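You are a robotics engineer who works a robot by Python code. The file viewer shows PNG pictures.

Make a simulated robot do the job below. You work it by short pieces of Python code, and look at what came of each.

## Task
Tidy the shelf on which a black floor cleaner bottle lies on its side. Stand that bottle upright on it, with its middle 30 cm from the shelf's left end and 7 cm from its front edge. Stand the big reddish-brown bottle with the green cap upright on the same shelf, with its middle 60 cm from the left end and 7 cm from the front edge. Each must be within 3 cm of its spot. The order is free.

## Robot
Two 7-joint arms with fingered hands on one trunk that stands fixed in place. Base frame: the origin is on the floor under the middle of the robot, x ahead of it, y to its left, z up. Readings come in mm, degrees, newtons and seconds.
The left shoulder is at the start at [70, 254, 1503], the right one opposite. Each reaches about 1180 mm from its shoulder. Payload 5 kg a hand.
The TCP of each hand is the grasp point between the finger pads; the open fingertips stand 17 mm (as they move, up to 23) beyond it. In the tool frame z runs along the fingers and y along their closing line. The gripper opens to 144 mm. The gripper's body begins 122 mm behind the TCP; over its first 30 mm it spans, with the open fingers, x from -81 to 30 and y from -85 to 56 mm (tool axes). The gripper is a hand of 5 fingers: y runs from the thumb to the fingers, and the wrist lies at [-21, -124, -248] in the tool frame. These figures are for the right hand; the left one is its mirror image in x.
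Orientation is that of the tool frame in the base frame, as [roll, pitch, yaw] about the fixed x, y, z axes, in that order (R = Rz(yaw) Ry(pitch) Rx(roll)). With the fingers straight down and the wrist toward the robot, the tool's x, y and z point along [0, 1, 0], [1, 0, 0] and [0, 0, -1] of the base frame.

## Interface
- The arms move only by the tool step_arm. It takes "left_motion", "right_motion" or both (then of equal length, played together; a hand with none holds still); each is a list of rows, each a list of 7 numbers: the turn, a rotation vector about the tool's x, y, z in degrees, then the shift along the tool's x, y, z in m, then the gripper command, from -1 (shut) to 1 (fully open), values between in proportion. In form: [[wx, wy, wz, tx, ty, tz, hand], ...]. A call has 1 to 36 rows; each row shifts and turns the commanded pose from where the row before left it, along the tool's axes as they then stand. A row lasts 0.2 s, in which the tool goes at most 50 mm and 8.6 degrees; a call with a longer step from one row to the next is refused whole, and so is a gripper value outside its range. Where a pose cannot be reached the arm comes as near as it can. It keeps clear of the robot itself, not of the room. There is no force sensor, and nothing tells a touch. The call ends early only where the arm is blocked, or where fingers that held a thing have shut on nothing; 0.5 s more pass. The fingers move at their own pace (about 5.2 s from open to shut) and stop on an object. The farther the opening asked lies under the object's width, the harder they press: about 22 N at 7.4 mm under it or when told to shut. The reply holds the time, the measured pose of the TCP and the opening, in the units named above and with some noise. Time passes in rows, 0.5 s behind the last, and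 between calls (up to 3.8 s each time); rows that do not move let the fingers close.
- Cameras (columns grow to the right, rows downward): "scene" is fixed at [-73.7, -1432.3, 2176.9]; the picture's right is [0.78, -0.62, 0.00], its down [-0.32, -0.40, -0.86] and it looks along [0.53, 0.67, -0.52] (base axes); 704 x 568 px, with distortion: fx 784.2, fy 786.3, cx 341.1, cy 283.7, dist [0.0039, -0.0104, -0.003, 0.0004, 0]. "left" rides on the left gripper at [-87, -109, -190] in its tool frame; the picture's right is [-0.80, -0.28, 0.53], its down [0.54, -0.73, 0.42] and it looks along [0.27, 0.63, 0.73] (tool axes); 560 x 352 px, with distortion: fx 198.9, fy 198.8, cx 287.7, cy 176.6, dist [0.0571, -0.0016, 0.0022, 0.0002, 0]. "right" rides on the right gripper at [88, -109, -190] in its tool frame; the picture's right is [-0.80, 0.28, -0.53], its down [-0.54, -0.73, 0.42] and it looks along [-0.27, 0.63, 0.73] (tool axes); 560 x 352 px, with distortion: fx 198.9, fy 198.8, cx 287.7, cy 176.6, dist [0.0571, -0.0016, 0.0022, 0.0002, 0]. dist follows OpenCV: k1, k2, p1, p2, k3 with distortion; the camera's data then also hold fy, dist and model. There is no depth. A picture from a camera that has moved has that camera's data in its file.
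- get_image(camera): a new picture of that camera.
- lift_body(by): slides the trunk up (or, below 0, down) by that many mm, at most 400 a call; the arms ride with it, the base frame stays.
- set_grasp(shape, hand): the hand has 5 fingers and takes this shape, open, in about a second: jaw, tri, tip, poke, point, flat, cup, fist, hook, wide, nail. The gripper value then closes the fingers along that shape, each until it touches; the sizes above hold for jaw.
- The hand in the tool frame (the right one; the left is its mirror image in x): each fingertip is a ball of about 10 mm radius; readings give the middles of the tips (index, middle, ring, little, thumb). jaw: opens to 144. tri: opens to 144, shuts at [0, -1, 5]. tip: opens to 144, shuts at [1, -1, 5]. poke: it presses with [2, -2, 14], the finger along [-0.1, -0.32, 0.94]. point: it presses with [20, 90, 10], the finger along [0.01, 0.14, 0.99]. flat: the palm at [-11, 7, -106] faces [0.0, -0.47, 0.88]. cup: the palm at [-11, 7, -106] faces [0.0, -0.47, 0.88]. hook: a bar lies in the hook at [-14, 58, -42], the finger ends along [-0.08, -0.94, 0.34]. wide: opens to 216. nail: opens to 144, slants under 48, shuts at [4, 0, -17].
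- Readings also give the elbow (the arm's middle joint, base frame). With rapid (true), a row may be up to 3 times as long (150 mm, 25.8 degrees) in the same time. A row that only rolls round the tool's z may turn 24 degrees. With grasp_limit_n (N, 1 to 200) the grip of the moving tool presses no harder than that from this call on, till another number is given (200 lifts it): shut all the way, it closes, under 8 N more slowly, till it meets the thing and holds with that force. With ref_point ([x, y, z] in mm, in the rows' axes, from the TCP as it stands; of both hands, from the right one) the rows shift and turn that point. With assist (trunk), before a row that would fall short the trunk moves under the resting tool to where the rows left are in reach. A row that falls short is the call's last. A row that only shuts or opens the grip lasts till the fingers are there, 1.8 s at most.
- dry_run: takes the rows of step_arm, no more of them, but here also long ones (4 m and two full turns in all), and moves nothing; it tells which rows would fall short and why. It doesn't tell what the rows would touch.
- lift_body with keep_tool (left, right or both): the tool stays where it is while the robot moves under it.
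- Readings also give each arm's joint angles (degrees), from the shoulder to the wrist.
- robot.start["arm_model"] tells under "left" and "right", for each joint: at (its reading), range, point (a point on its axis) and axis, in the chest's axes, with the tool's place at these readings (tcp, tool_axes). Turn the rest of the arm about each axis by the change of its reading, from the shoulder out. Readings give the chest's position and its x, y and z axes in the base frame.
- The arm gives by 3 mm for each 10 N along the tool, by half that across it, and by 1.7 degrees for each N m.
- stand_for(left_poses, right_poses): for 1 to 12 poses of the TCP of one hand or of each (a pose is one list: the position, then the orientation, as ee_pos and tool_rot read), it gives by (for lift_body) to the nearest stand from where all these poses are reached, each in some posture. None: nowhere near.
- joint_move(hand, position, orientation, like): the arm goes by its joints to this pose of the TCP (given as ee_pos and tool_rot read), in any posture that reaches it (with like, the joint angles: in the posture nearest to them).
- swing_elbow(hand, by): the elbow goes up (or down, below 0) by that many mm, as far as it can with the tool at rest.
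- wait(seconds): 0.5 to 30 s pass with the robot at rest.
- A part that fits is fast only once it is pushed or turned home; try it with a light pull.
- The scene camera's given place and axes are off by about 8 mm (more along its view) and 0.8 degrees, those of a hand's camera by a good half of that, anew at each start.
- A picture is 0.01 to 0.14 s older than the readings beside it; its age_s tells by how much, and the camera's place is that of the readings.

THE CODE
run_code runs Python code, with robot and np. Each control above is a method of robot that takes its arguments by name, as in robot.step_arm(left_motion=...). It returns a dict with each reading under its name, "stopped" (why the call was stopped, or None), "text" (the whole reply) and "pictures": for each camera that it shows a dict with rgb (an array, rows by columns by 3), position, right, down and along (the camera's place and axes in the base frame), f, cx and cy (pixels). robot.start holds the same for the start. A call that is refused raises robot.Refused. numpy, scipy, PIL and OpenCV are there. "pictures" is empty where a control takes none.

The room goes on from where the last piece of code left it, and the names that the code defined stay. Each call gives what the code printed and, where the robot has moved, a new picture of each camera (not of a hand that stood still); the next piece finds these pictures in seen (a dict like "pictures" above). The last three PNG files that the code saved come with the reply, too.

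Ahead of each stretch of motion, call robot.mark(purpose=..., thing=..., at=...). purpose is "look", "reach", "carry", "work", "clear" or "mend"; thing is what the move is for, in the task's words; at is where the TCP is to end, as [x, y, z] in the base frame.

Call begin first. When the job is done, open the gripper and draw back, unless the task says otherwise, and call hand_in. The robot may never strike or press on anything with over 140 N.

Request:
begin()

```text
The code runs in /workdir/runs/start0.
clock: 0.0
left_ee_pos: [415.8, -46.0, 1525.6]
left_tool_rot: [-179.9, -0.1, 89.9]
left_gripper_width: 143.6
left_shape: jaw
left_fingertips: [[-9.1, 80.9, 5.2], [16.2, 81.5, 6.4], [39.1, 82.5, 0.4], [60.5, 79.5, -26.3], [-0.1, -83.7, 2.8]]
left_joint angles: [134.4, 22.3, -83.6, 130.3, 101.1, -92.6, 108.6]
left_elbow: [386.4, 400.1, 1817.6]
right_ee_pos: [387.3, -333.3, 1548.3]
right_tool_rot: [-179.9, -0.1, 90.1]
right_gripper_width: 143.6
right_shape: jaw
right_fingertips: [[8.9, 81.1, 4.3], [-16.0, 81.7, 5.1], [-39.6, 82.5, 0.4], [-61.4, 79.2, -26.3], [-0.2, -83.4, 2.6]]
right_joint angles: [31.7, 114.0, 17.5, 141.7, -66.3, 78.2, -125.9]
right_elbow: [-4.8, -677.3, 1693.6]
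trunk travel left (down, up): [-601.0, 339.0]
chest position: [5.1, -2.5, 1501.9]
chest axes: [[1.0, -0.0002, -0.003], [0.0002, 1.0, 0.0018], [0.003, -0.0018, 1.0]]
at 0 s; pictures: scene, right, left
```

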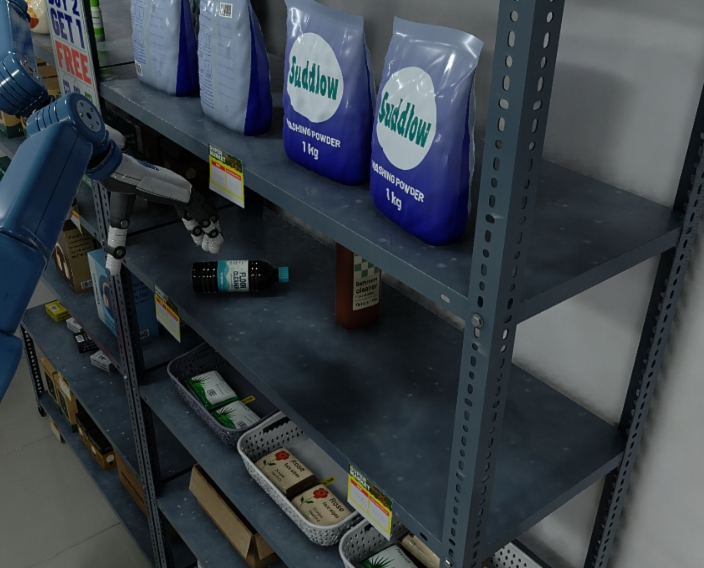

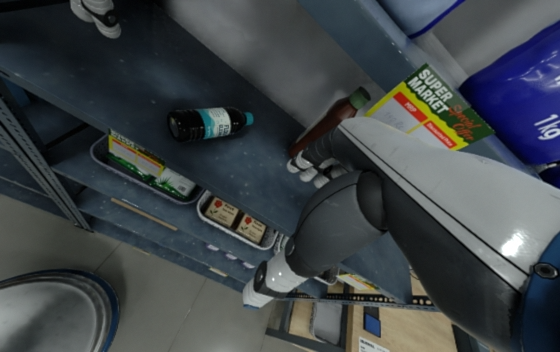

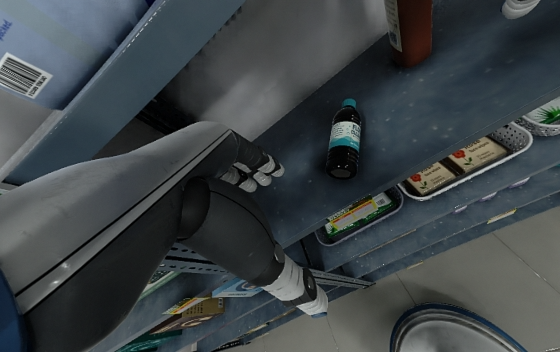

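```python
from PIL import Image
import cv2, os
print(os.getcwd())
S=robot.start
for k,v in S.items():
    if k not in('pictures','text'): print(k,v)
for c,p in S['pictures'].items():
    print(c,{k:v for k,v in p.items() if k!='rgb'},p['rgb'].shape)
    im=Image.fromarray(p['rgb']); im.resize((im.width*(2 if c=='scene' else 3),im.height*(2 if c=='scene' else 3)),Image.LANCZOS).save(c+'0.png')
```

```text
/workdir/runs/start0
stopped None
clock 0.0
left_ee_pos [415.8, -46.0, 1525.6]
left_tool_rot [-179.9, -0.1, 89.9]
left_gripper_width 143.6
left_shape jaw
left_fingertips [[-9.1, 80.9, 5.2], [16.2, 81.5, 6.4], [39.1, 82.5, 0.4], [60.5, 79.5, -26.3], [-0.1, -83.7, 2.8]]
left_joint angles [134.4, 22.3, -83.6, 130.3, 101.1, -92.6, 108.6]
left_elbow [386.4, 400.1, 1817.6]
right_ee_pos [387.3, -333.3, 1548.3]
right_tool_rot [-179.9, -0.1, 90.1]
right_gripper_width 143.6
right_shape jaw
right_fingertips [[8.9, 81.1, 4.3], [-16.0, 81.7, 5.1], [-39.6, 82.5, 0.4], [-61.4, 79.2, -26.3], [-0.2, -83.4, 2.6]]
right_joint angles [31.7, 114.0, 17.5, 141.7, -66.3, 78.2, -125.9]
right_elbow [-4.8, -677.3, 1693.6]
trunk travel left (down, up) [-601.0, 339.0]
chest position [5.1, -2.5, 1501.9]
chest axes [[1.0, -0.0002, -0.003], [0.0002, 1.0, 0.0018], [0.003, -0.0018, 1.0]]
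arm_model {'left': {'at': [134.38, 22.34, -83.55, 130.33, 101.08, -92.57, 108.65], 'range': [[-66.0, 170.0], [-23.0, 147.0], [-147.0, 147.0], [2.0, 144.0], [-164.0, 164.0], [-115.0, 115.0], [-172.0, 172.0]], 'point': [[65.5, 174.4, 0.3], [65.5, 256.4, 0.2], [158.1, 310.0, 91.2], [380.7, 402.5, 315.7], [363.8, 261.0, 319.5], [281.1, -17.2, 273.9], [314.4, -17.3, 230.2]], 'axis': [[0.0, -1.0, 0.0018], [-0.7015, 0.0013, 0.7126], [-0.6592, -0.3812, -0.6482], [0.7275, -0.1051, -0.678], [0.2815, 0.9469, 0.1552], [-0.7539, 0.3183, -0.5747], [-0.6057, 0.0022, 0.7957]], 'slides': [False, False, False, False, False, False, False], 'tcp': [406.6, -39.2, 26.4], 'tool_axes': [[0.0001, 1.0, -0.0026], [1.0, -0.0001, 0.0049], [0.0049, -0.0026, -1.0]]}, 'right': {'at': [31.65, 113.99, 17.51, 141.73, -66.28, 78.23, -125.9], 'range': [[-66.0, 170.0], [-23.0, 147.0], [-147.0, 147.0], [2.0, 144.0], [-164.0, 164.0], [-115.0, 115.0], [-172.0, 172.0]], 'point': [[65.5, -169.0, 0.9], [65.5, -251.0, 1.1], [35.4, -379.2, 49.8], [-11.4, -673.9, 189.4], [82.6, -580.7, 242.6], [253.1, -347.7, 296.5], [286.4, -347.8, 252.8]], 'axis': [[0.0, -1.0, 0.0018], [-0.8497, -0.0009, -0.5273], [-0.2144, -0.913, 0.3471], [-0.715, 0.3888, 0.581], [0.5804, 0.7934, 0.1834], [-0.6444, 0.5852, -0.4923], [0.6058, -0.0022, -0.7956]], 'slides': [False, False, False, False, False, False, False], 'tcp': [378.6, -327.0, 48.9], 'tool_axes': [[0.0002, 1.0, -0.0026], [1.0, -0.0001, 0.005], [0.005, -0.0026, -1.0]]}}
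scene {'position': array([  -73.7, -1432.3,  2176.9]), 'right': array([ 0.7826, -0.6225,  0.    ]), 'down': array([-0.3221, -0.4049, -0.8558]), 'along': array([ 0.5328,  0.6697, -0.5173]), 'f': 784.2, 'cx': 341.1, 'cy': 283.7, 'fy': 786.3, 'dist': array([ 0.0039, -0.0104, -0.003 ,  0.0004,  0.    ]), 'model': 'radial', 'age_s': 0.025} (568, 704, 3)
right {'position': array([ 279.1, -245.3, 1739.4]), 'right': array([ 0.2856, -0.7959,  0.5338]), 'down': array([-0.7267, -0.543 , -0.4208]), 'along': array([ 0.6248, -0.2677, -0.7334]), 'f': 198.9, 'cx': 287.7, 'cy': 176.6, 'fy': 198.8, 'dist': array([ 0.0571, -0.0016,  0.0022,  0.0002,  0.    ]), 'model': 'radial', 'age_s': 0.023} (352, 560, 3)
left {'position': array([ 307. , -132.1, 1717.3]), 'right': array([-0.284 , -0.796 , -0.5345]), 'down': array([-0.726 ,  0.5426, -0.4223]), 'along': array([ 0.6262,  0.2681, -0.7321]), 'f': 198.9, 'cx': 287.7, 'cy': 176.6, 'fy': 198.8, 'dist': array([ 0.0571, -0.0016,  0.0022,  0.0002,  0.    ]), 'model': 'radial', 'age_s': 0.038} (352, 560, 3)
at 0 s; pictures: scene0.png, right0.png, left0.png
```

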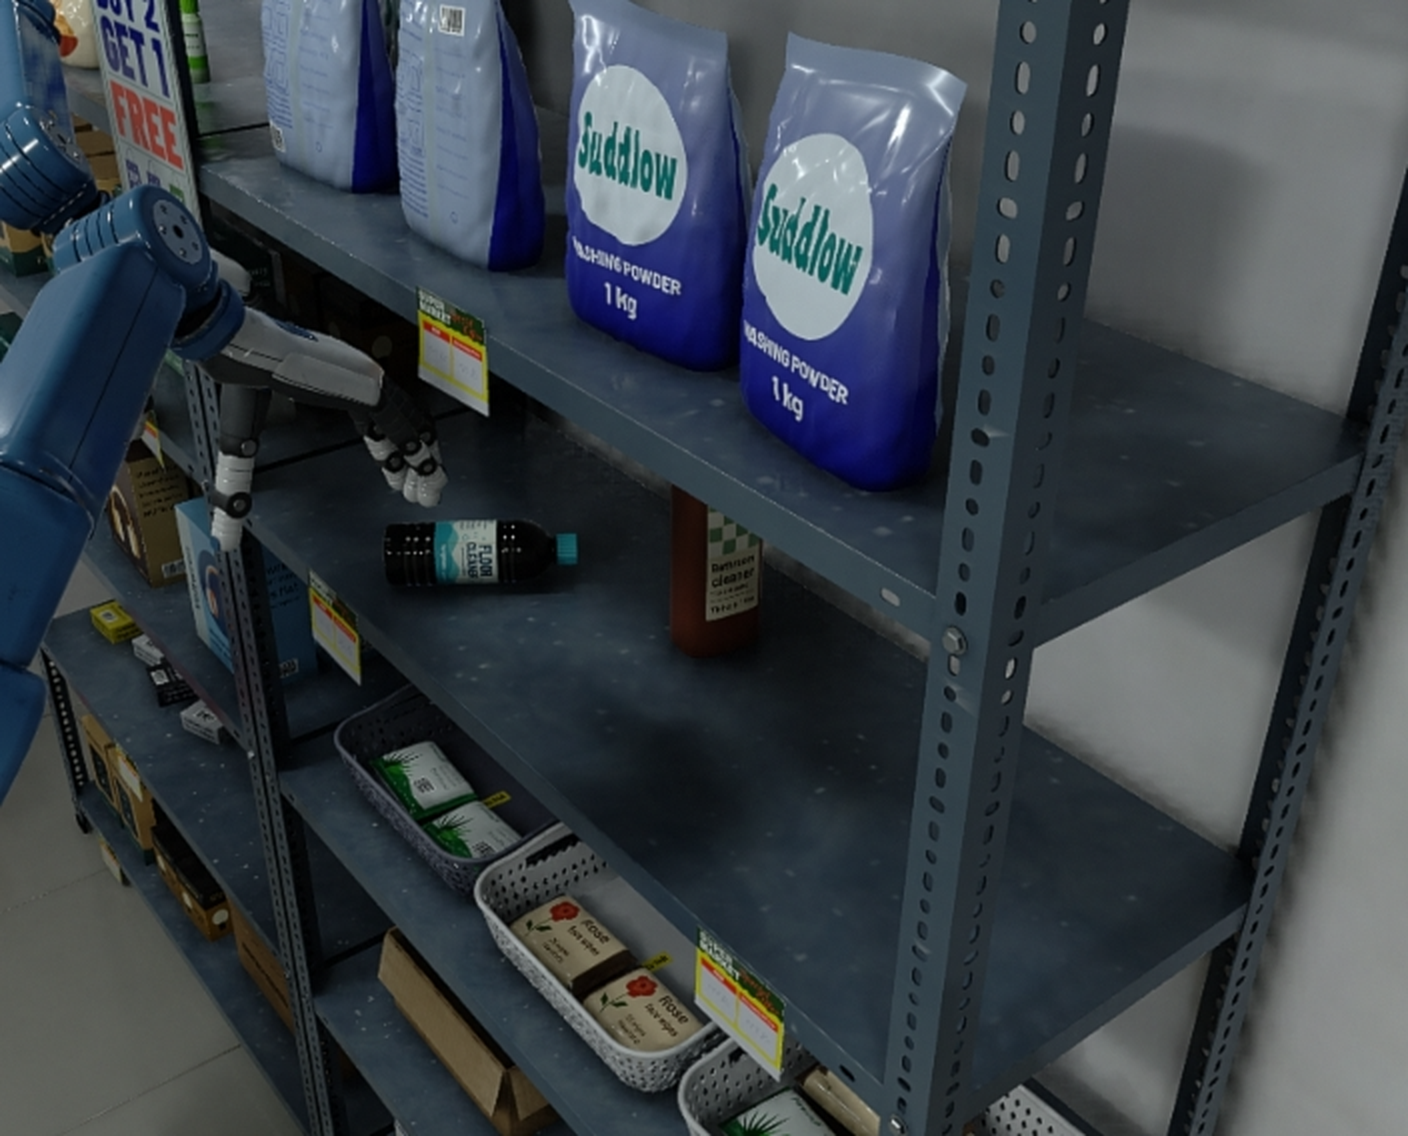

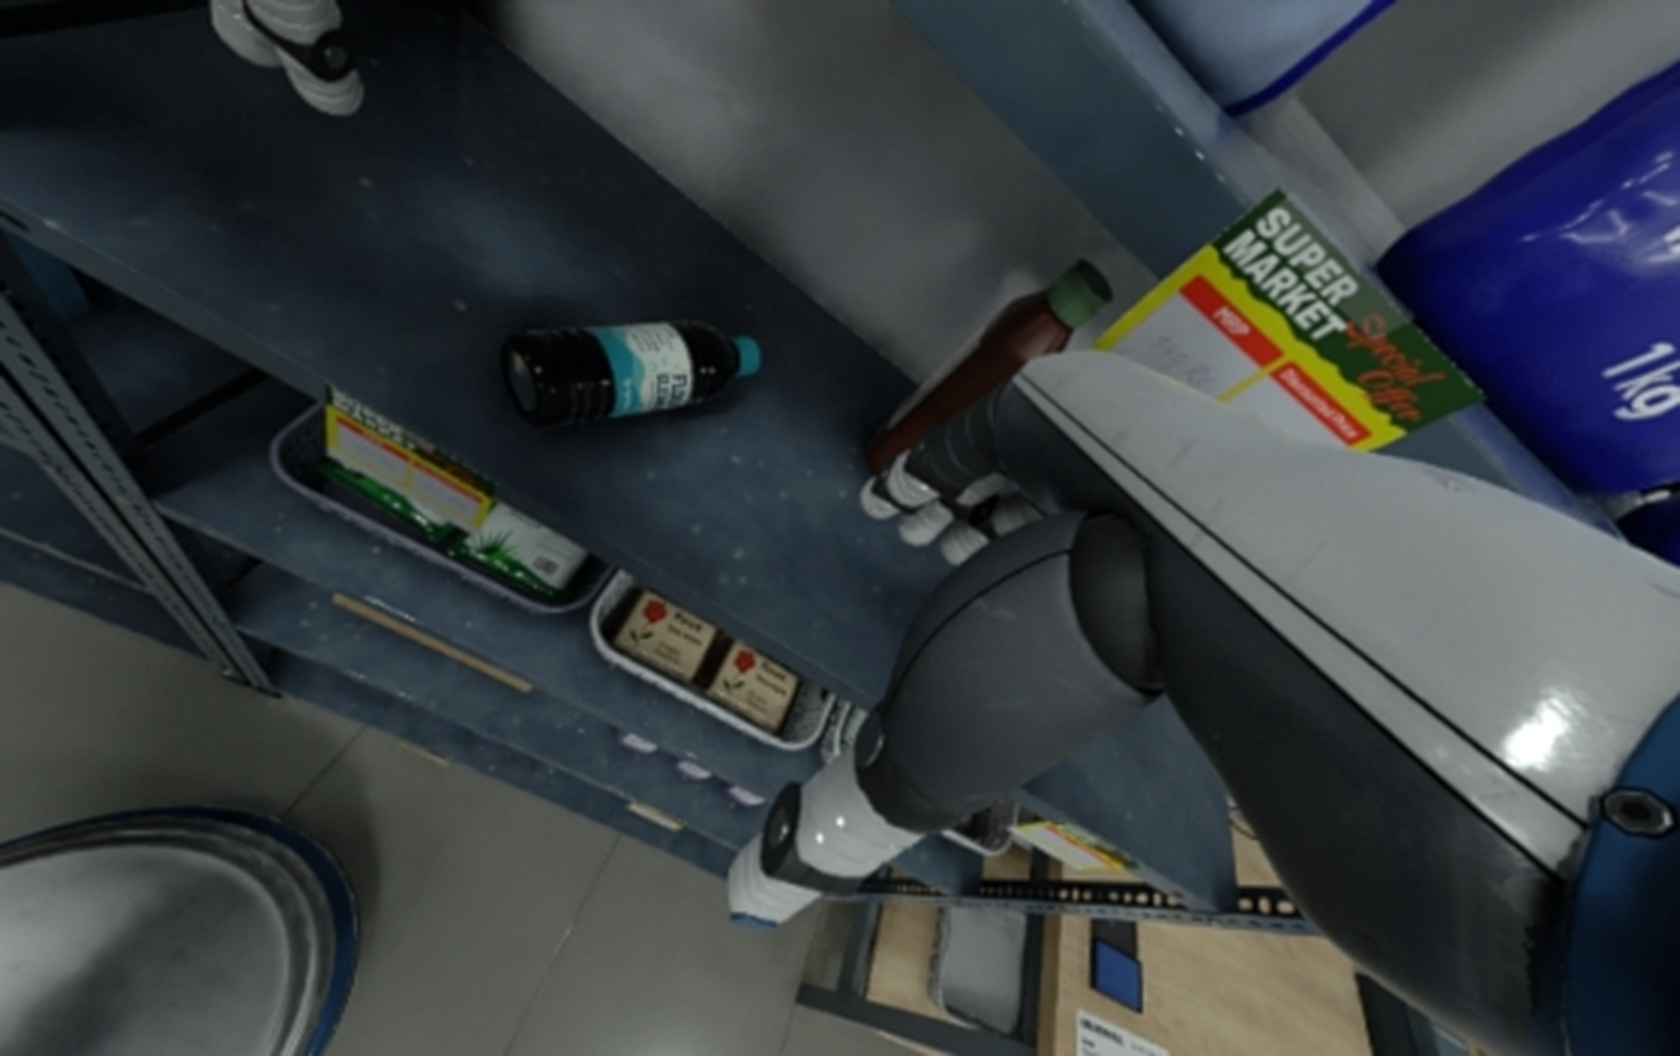

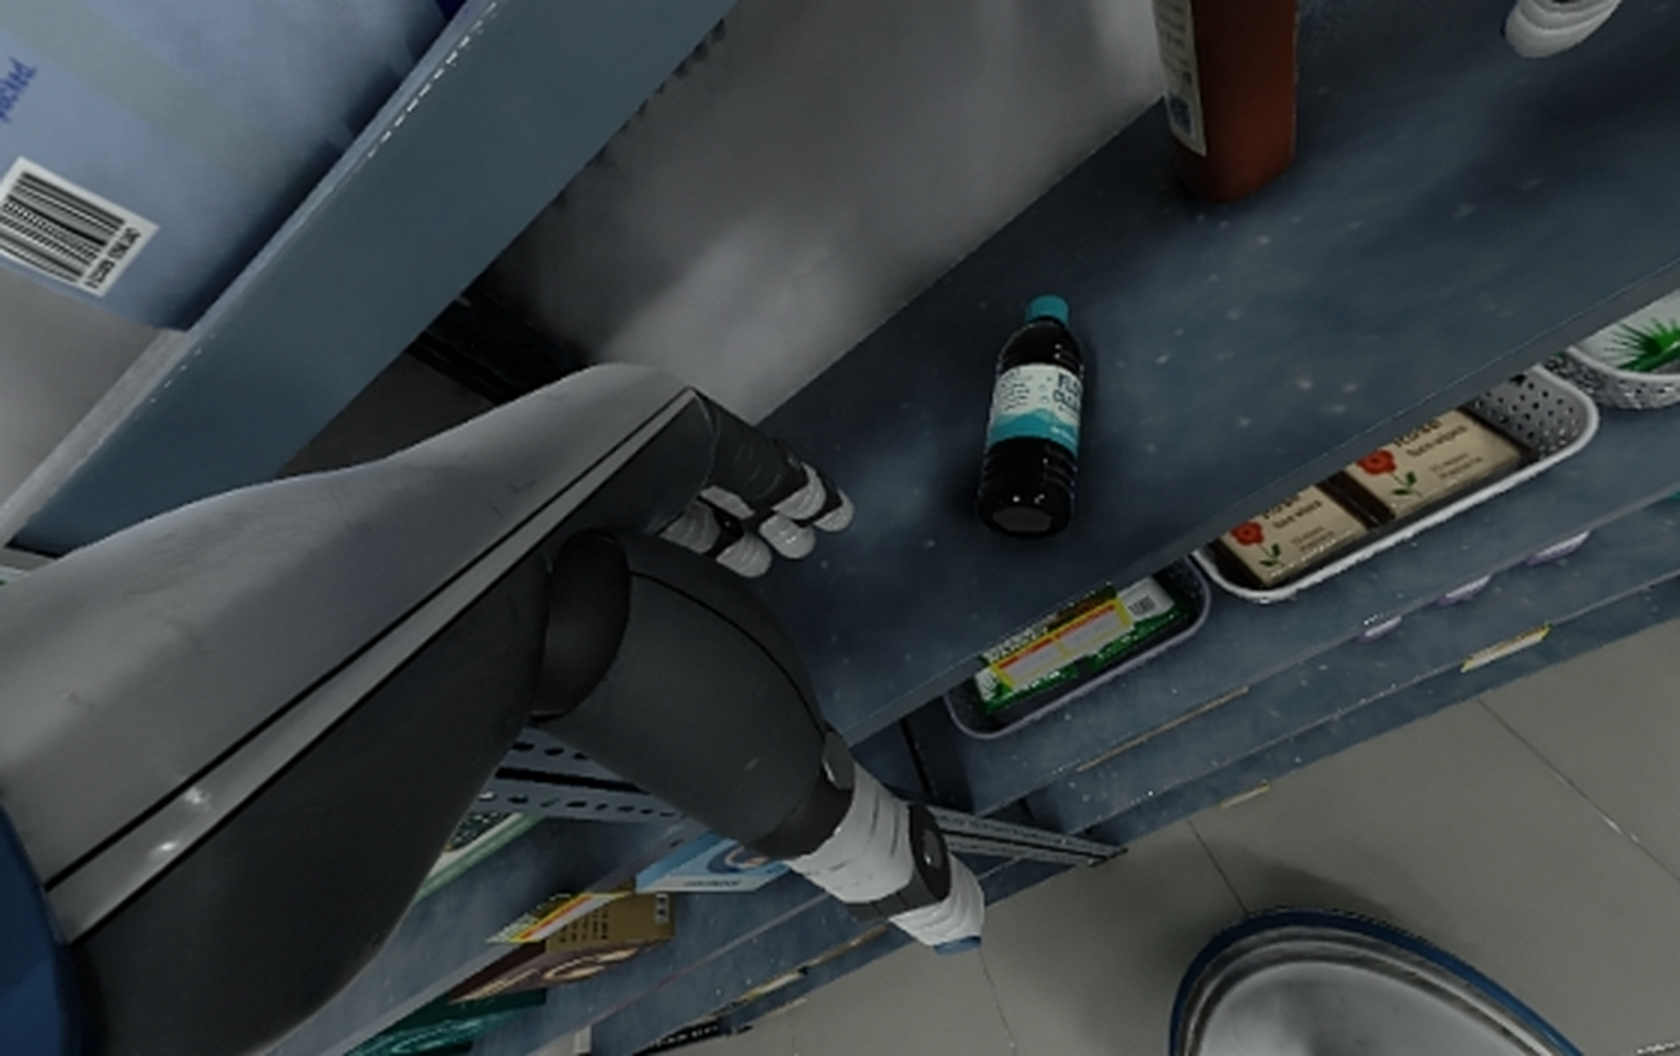

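```python
from scipy.spatial.transform import Rotation as Rot
from PIL import ImageDraw
np.set_printoptions(precision=1,suppress=True,linewidth=150)
def K(p): return np.array([[p['f'],0,p['cx']],[0,p.get('fy',p['f']),p['cy']],[0,0,1.]])
def RC(p): return np.array([p['right'],p['down'],p['along']]).T
def ray(p,u,v):
    x=cv2.undistortPoints(np.array([[[u,v]]],float),K(p),np.array(p['dist'],float))[0,0]
    d=RC(p)@np.array([x[0],x[1],1]); return np.array(p['position'],float),d/np.linalg.norm(d)
def proj(p,X):
    X=np.atleast_2d(np.array(X,float)); c=(X-p['position'])@RC(p)
    return cv2.projectPoints(c,np.zeros(3),np.zeros(3),K(p),np.array(p['dist'],float))[0][:,0]
def tri(*obs):
    A=np.zeros((3,3));b=np.zeros(3);rs=[]
    for p,u,v in obs:
        o,d=ray(p,u,v);M=np.eye(3)-np.outer(d,d);A+=M;b+=M@o;rs.append((o,M))
    X=np.linalg.solve(A,b);return X,[round(float(np.linalg.norm(M@(X-o))),1) for o,M in rs]
def onplane(p,u,v,val,ax=2):
    o,d=ray(p,u,v);return o+d*(val-o[ax])/d[ax]
def crop(p,box,name,s=8,g=0.6,step=10,pts=None,lines=None):
    rgb=p['rgb']; x0,y0,x1,y1=box
    a=(255*(rgb/255.)**g).astype(np.uint8)
    im=Image.fromarray(a).crop(box).resize(((x1-x0)*s,(y1-y0)*s),Image.BICUBIC);d=ImageDraw.Draw(im)
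    T=lambda u,v:((u-x0+.5)*s,(v-y0+.5)*s)
    for x in range(-(-x0//step)*step,x1,step):
        d.text((T(x,0)[0]-8,0),str(x),fill=(255,255,0))
        for y in range(-(-y0//step)*step,y1,step):
            u,v=T(x,y);d.line([u-2,v,u+2,v],fill=(255,255,0));d.line([u,v-2,u,v+2],fill=(255,255,0))
    for y in range(-(-y0//step)*step,y1,step): d.text((0,T(0,y)[1]-5),str(y),fill=(255,255,0))
    if pts is not None:
        for u,v in proj(p,pts):
            u,v=T(u,v);d.ellipse([u-2,v-2,u+2,v+2],fill=(255,0,0))
    if lines is not None:
        for A,B in lines:
            L=np.linspace(A,B,40); L=L[(L-p['position'])@p['along']>30]
            if len(L)>1: d.line([T(u,v) for u,v in proj(p,L)],fill=(255,0,0))
    im.save(name)
def avg(c,n=8):
    ps=[robot.get_image(camera=c)['pictures'][c] for i in range(n)]
    p=dict(ps[-1]); p['rgb']=np.mean([q['rgb'] for q in ps],0)
    for k in('position','right','down','along'): p[k]=np.mean([q[k] for q in ps],0)
    return p
P0={c:avg(c,4) for c in('scene','left','right')}
sc,lc,rc=P0['scene'],P0['left'],P0['right']
crop(sc,(80,180,310,350),'a.png',6)
crop(rc,(0,0,270,180),'b.png',6)
crop(lc,(230,0,470,270),'c.png',5)
```

```text
at 0 s; pictures: a.png, b.png, c.png
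```

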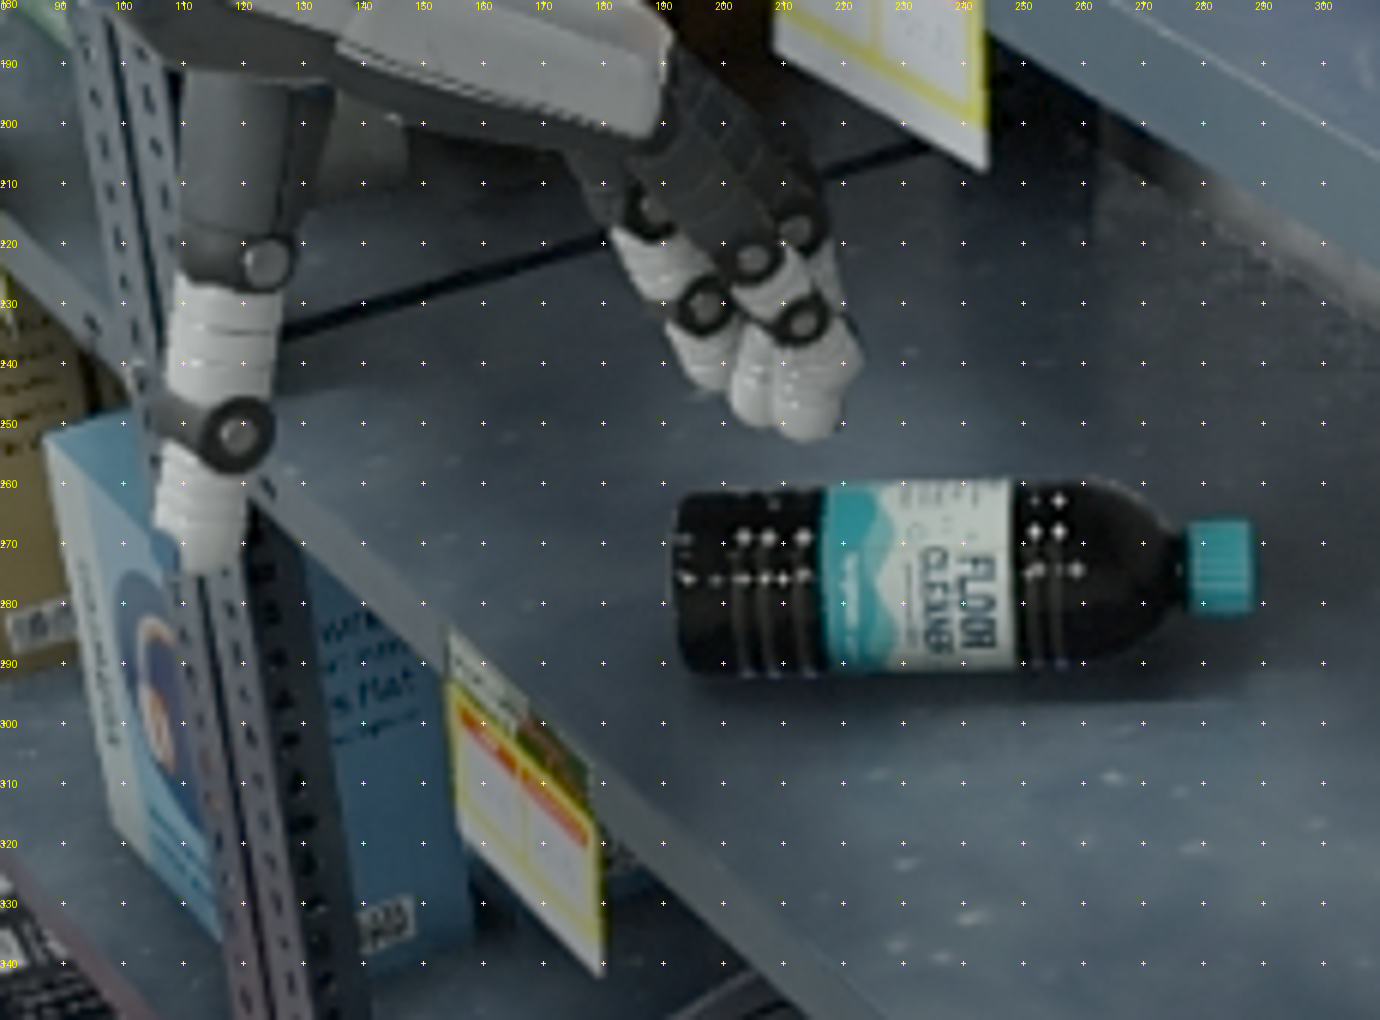

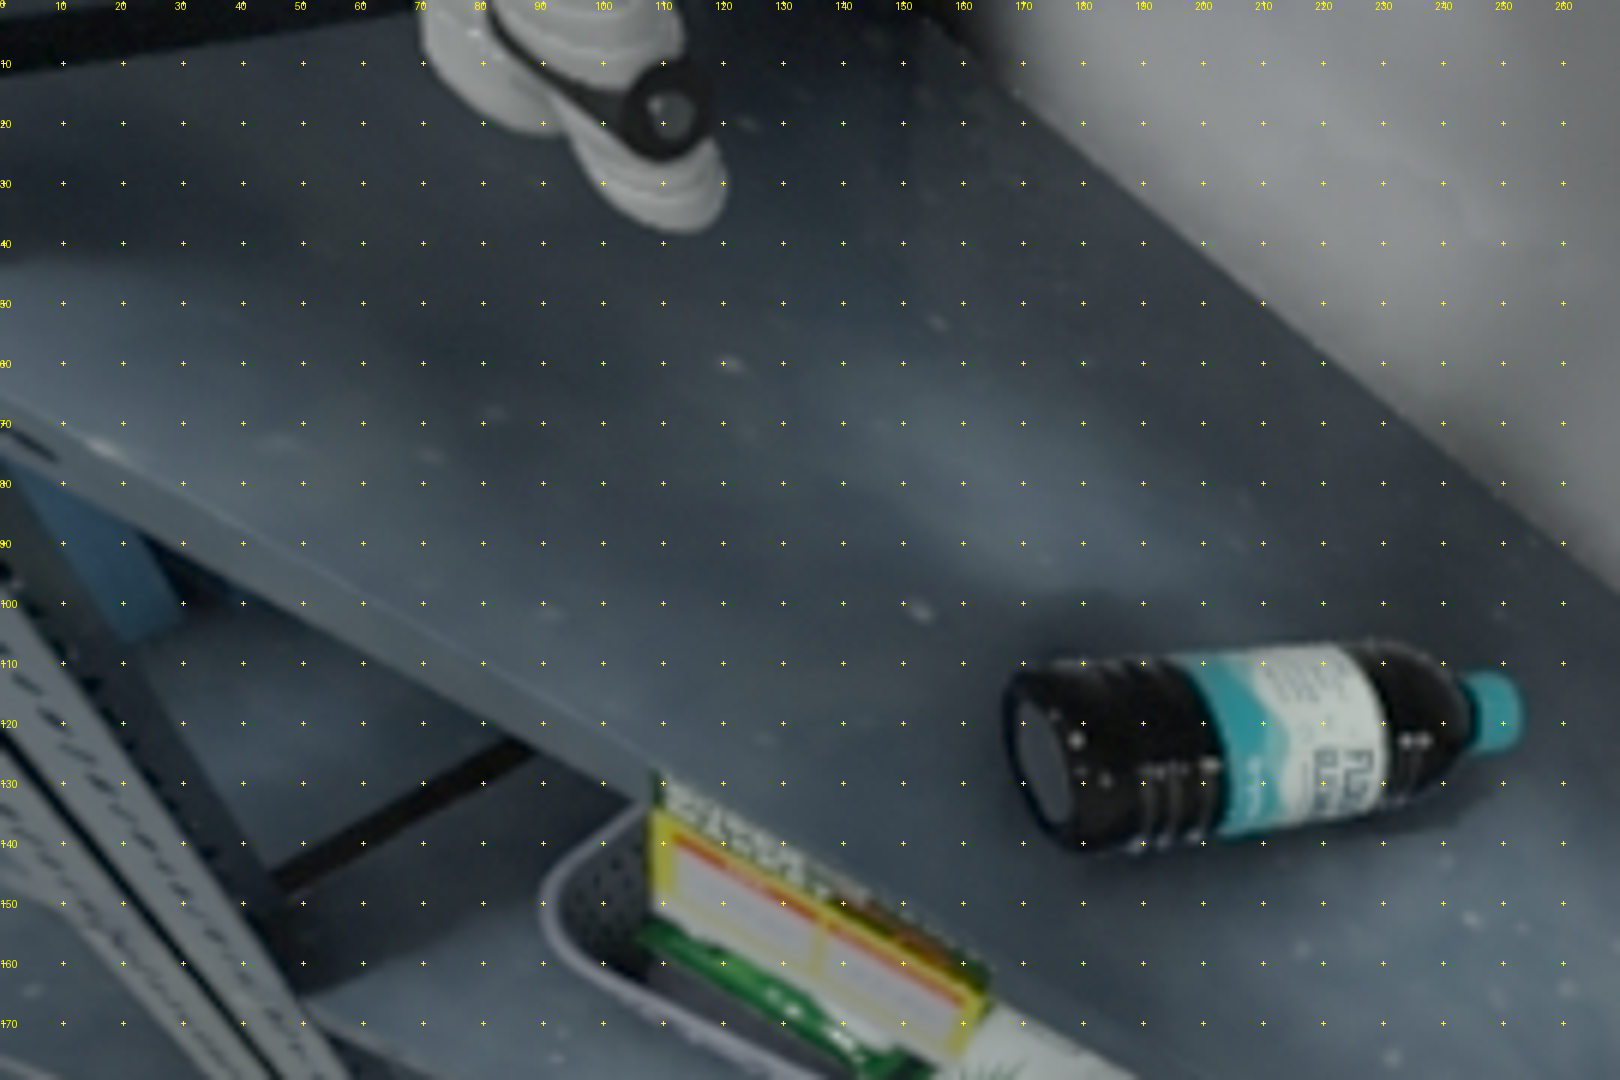

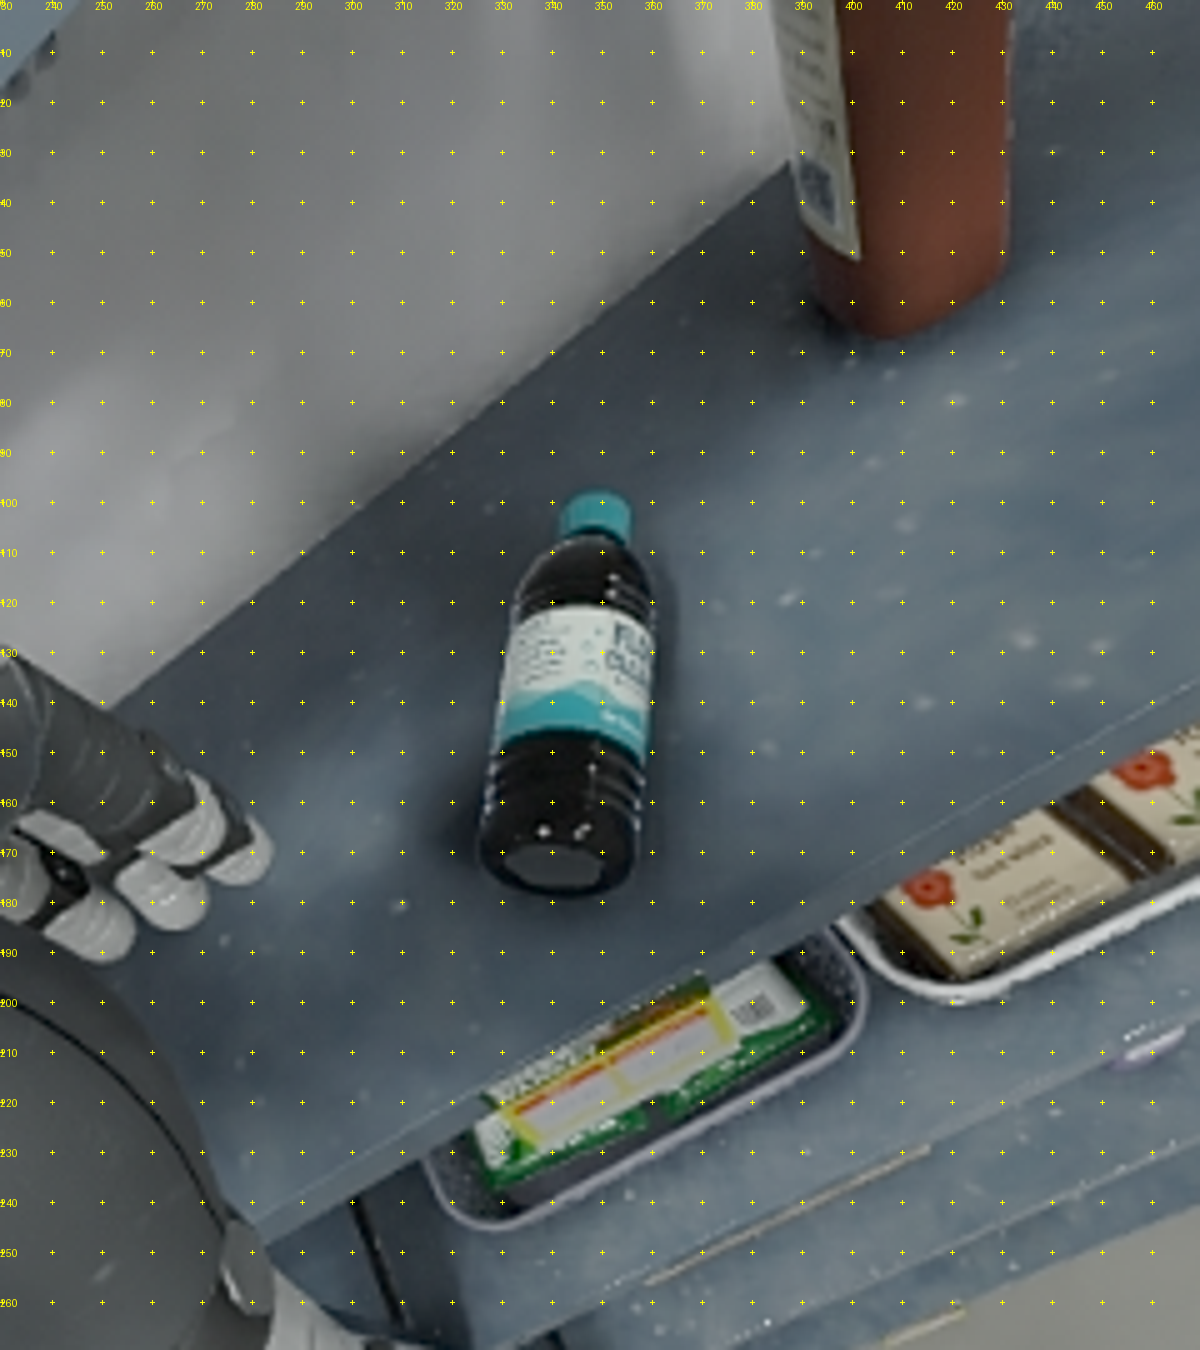

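```python
feat={
'cap':[(sc,282.7,273.8),(rc,248,118),(lc,348.7,103.5)],
'base':[(sc,192.5,276.5),(rc,173,126.3),(lc,340,172.6)],
'tagTL':[(sc,154,283.5),(rc,108,127.5),(lc,325.5,218.5)],
'tagTR':[(sc,178.3,307.5),(rc,164.5,161),(lc,370.5,194.5)],
'speck':[(rc,152.5,101),(lc,309.5,180.5)],
'speck2':[(sc,241,332.5),(rc,244.5,152.5),(lc,434.5,127.3)],
'rthumb':[(sc,113.5,270),(rc,252,300)],
}
for k,o in feat.items():
    print(k,*tri(*o))
    if len(o)==3: print('   hands only',*tri(*o[1:]))
crop(sc,(300,220,420,350),'a.png',9)
crop(rc,(270,50,500,200),'b.png',7)
crop(sc,(400,200,704,568),'c.png',4,step=20)
```

```text
cap [ 730.6 -219.7 1326.2] [0.9, 3.0, 2.6]
   hands only [ 710.8 -217.9 1344.7] [0.7, 0.7]
base [ 570.1 -106.8 1322.1] [5.1, 4.4, 4.3]
   hands only [ 550.9 -111.2 1346.2] [0.4, 0.4]
tagTL [ 512.7  -20.1 1282.6] [10.6, 6.0, 7.1]
   hands only [ 492.8  -30.5 1312.3] [0.9, 0.9]
tagTR [ 510.9 -134.4 1279. ] [9.9, 6.0, 6.9]
   hands only [ 491.5 -137.  1308.9] [0.9, 0.9]
speck [ 601.7  -35.2 1313.1] [0.7, 0.7]
speck2 [ 579.  -291.  1305.5] [23.6, 51.8, 32.4]
   hands only [ 468.2 -246.6 1479.2] [19.6, 19.6]
rthumb [ 314.4 -335.4 1533.1] [9.7, 9.7]
at 0 s; pictures: a.png, b.png, c.png
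```

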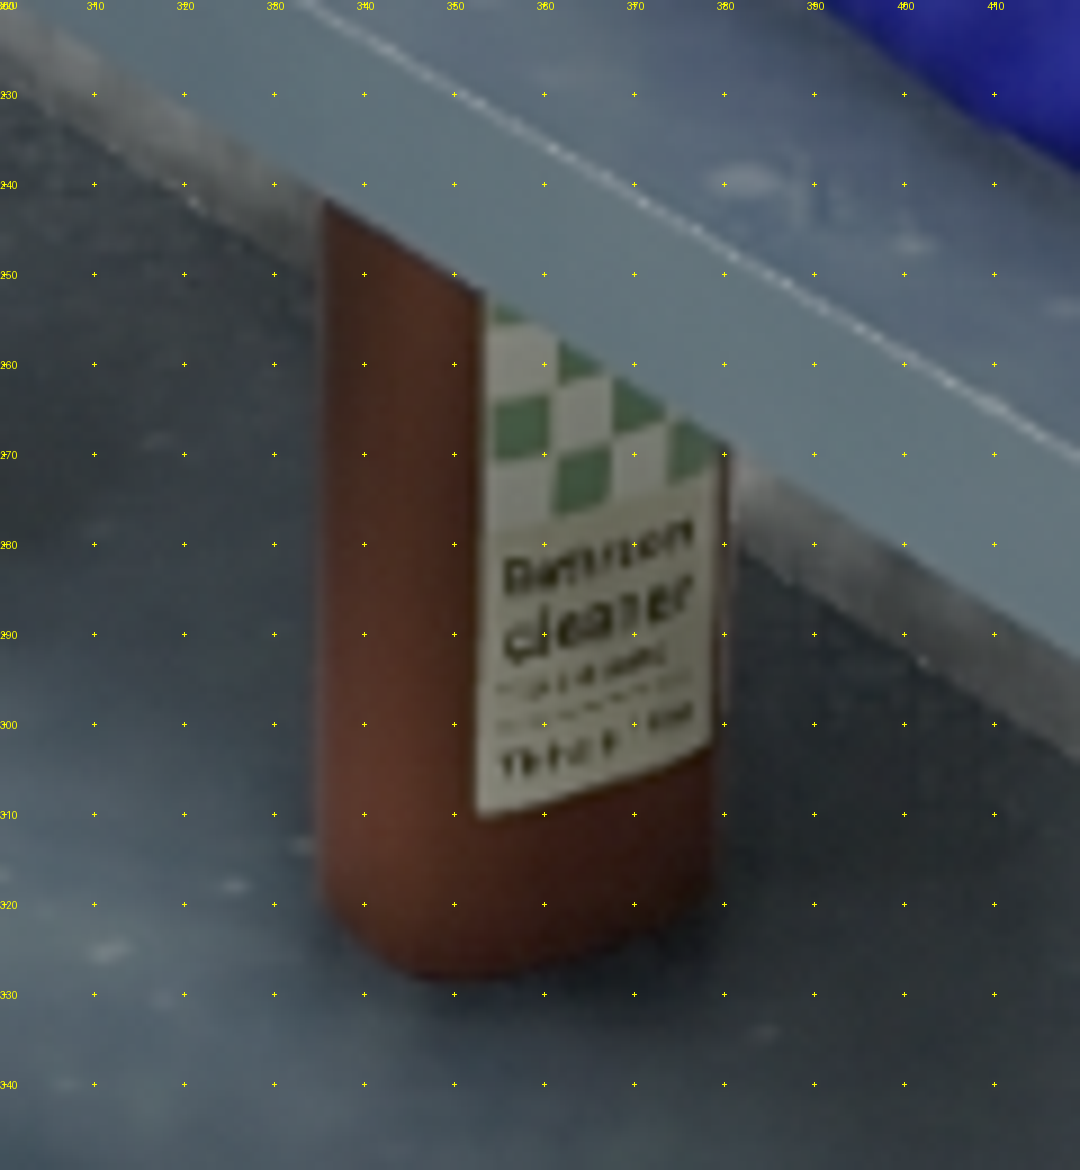

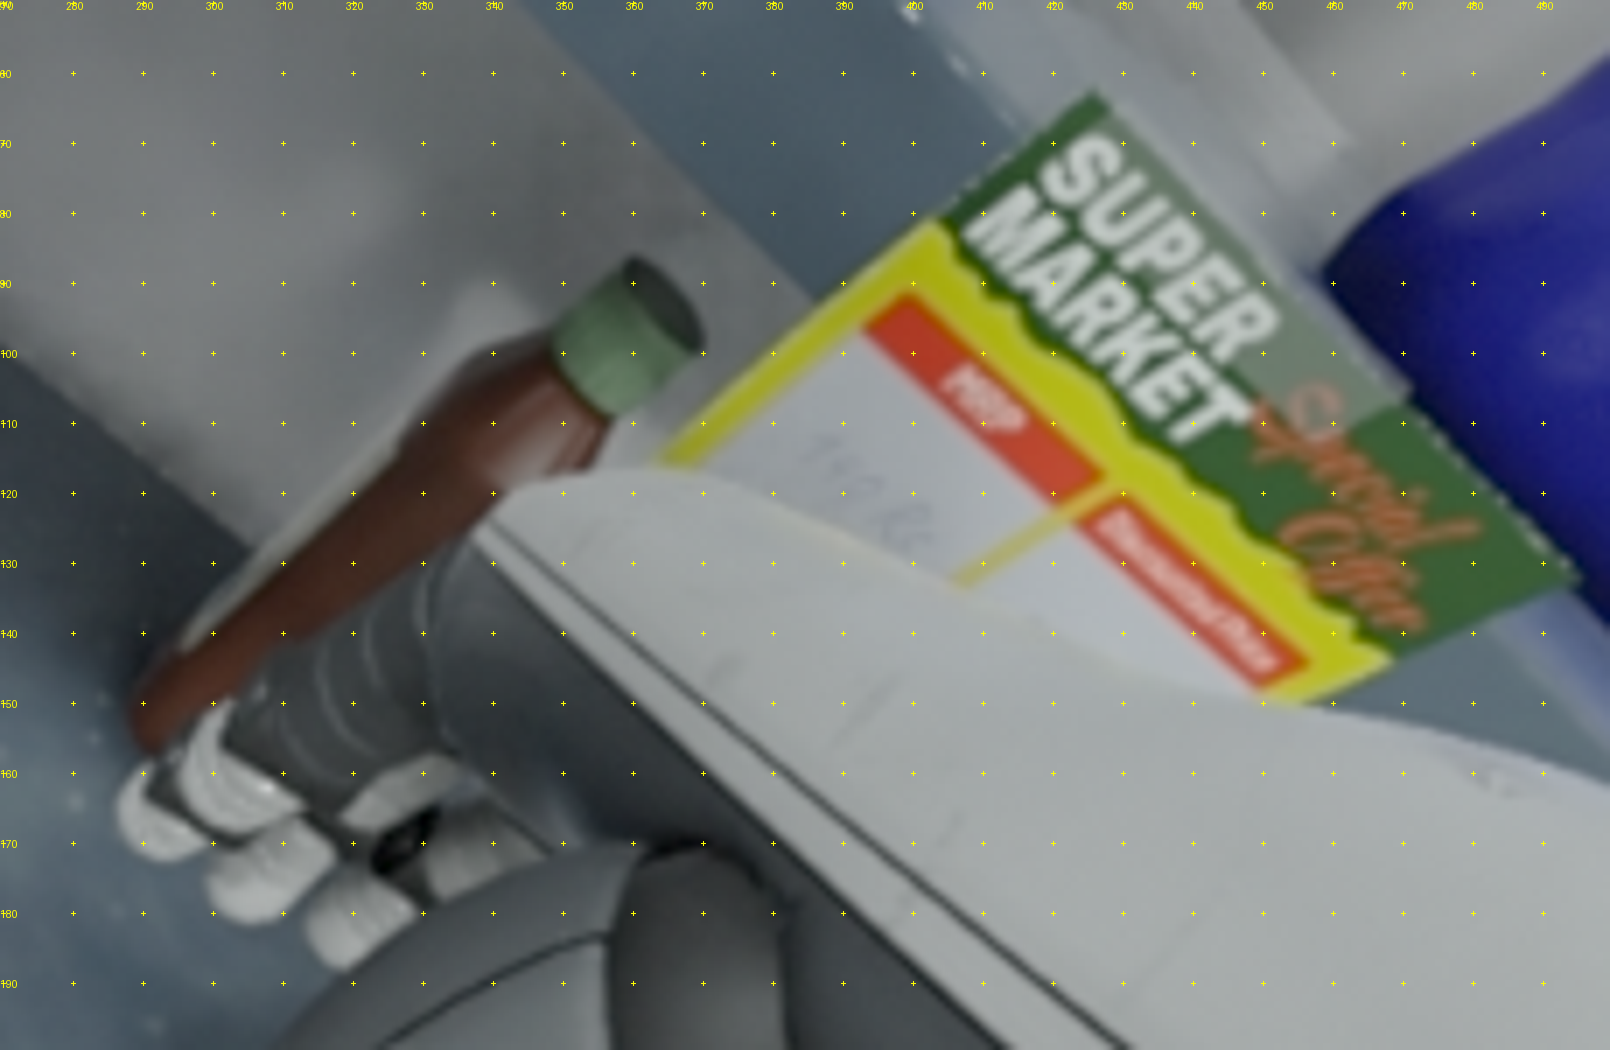

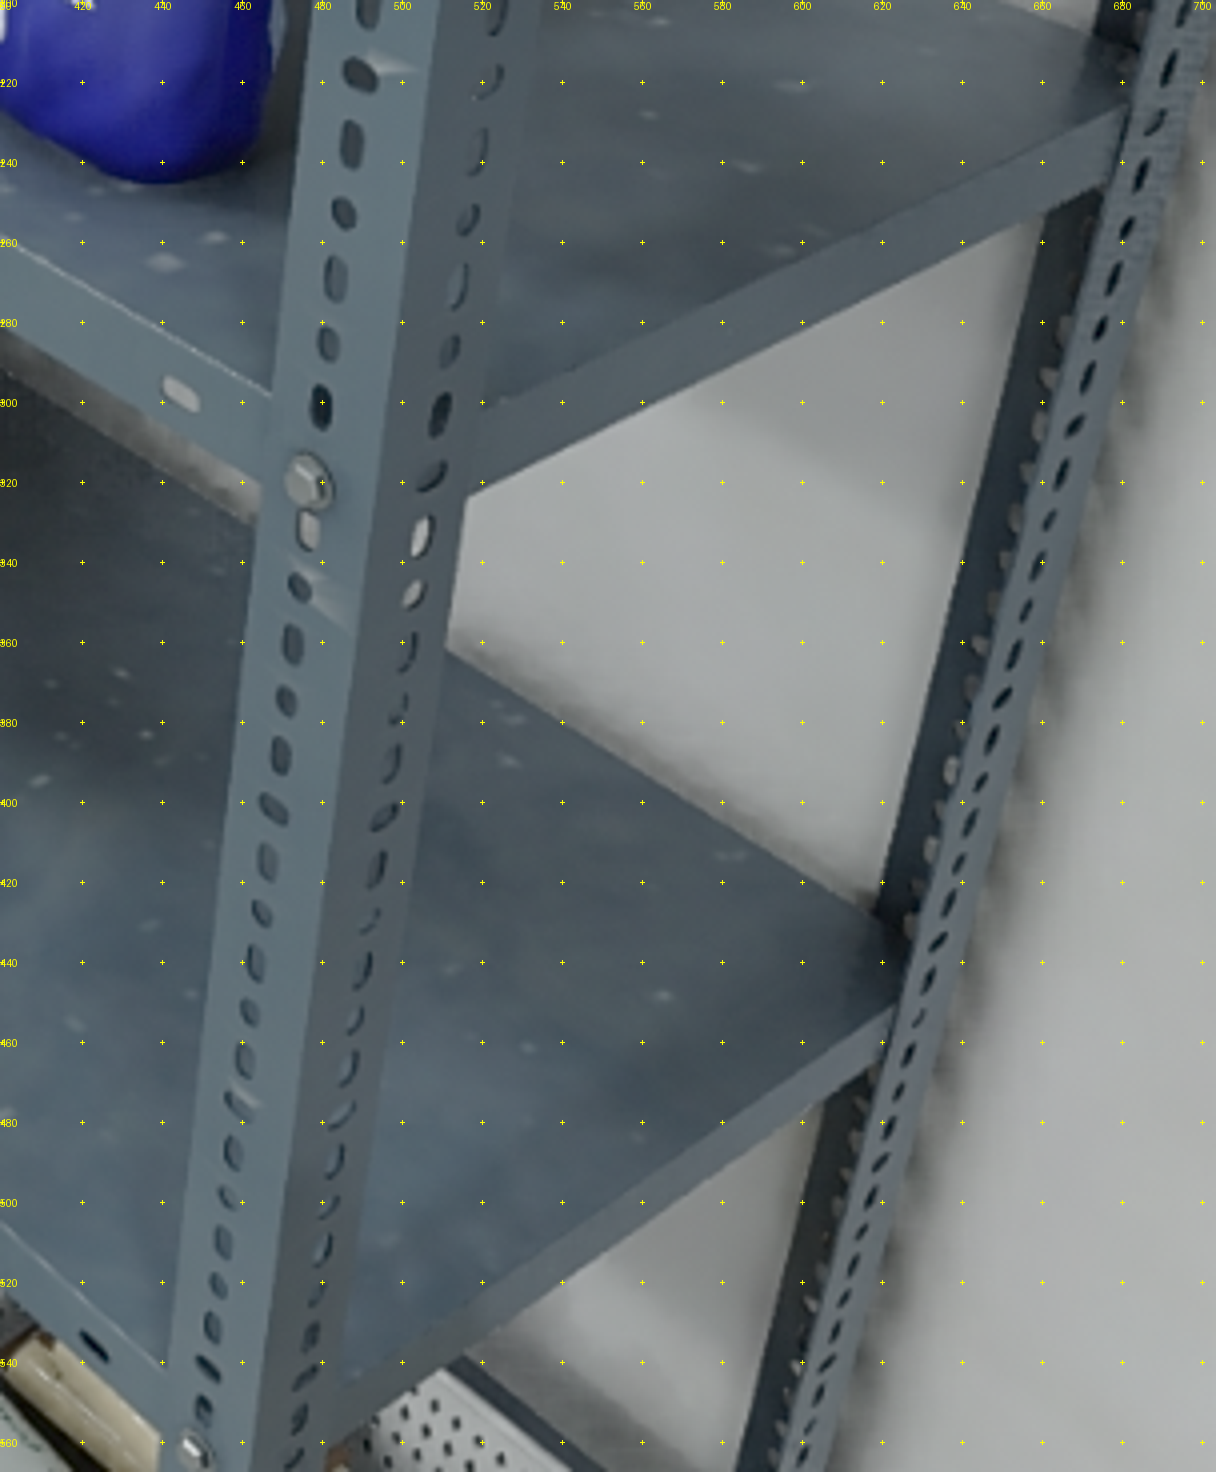

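```python
crop(sc,(60,40,330,260),'a.png',6)
crop(sc,(170,290,470,568),'b.png',5)
crop(lc,(0,0,280,200),'c.png',6)
```

```text
at 0 s; pictures: a.png, b.png, c.png
```

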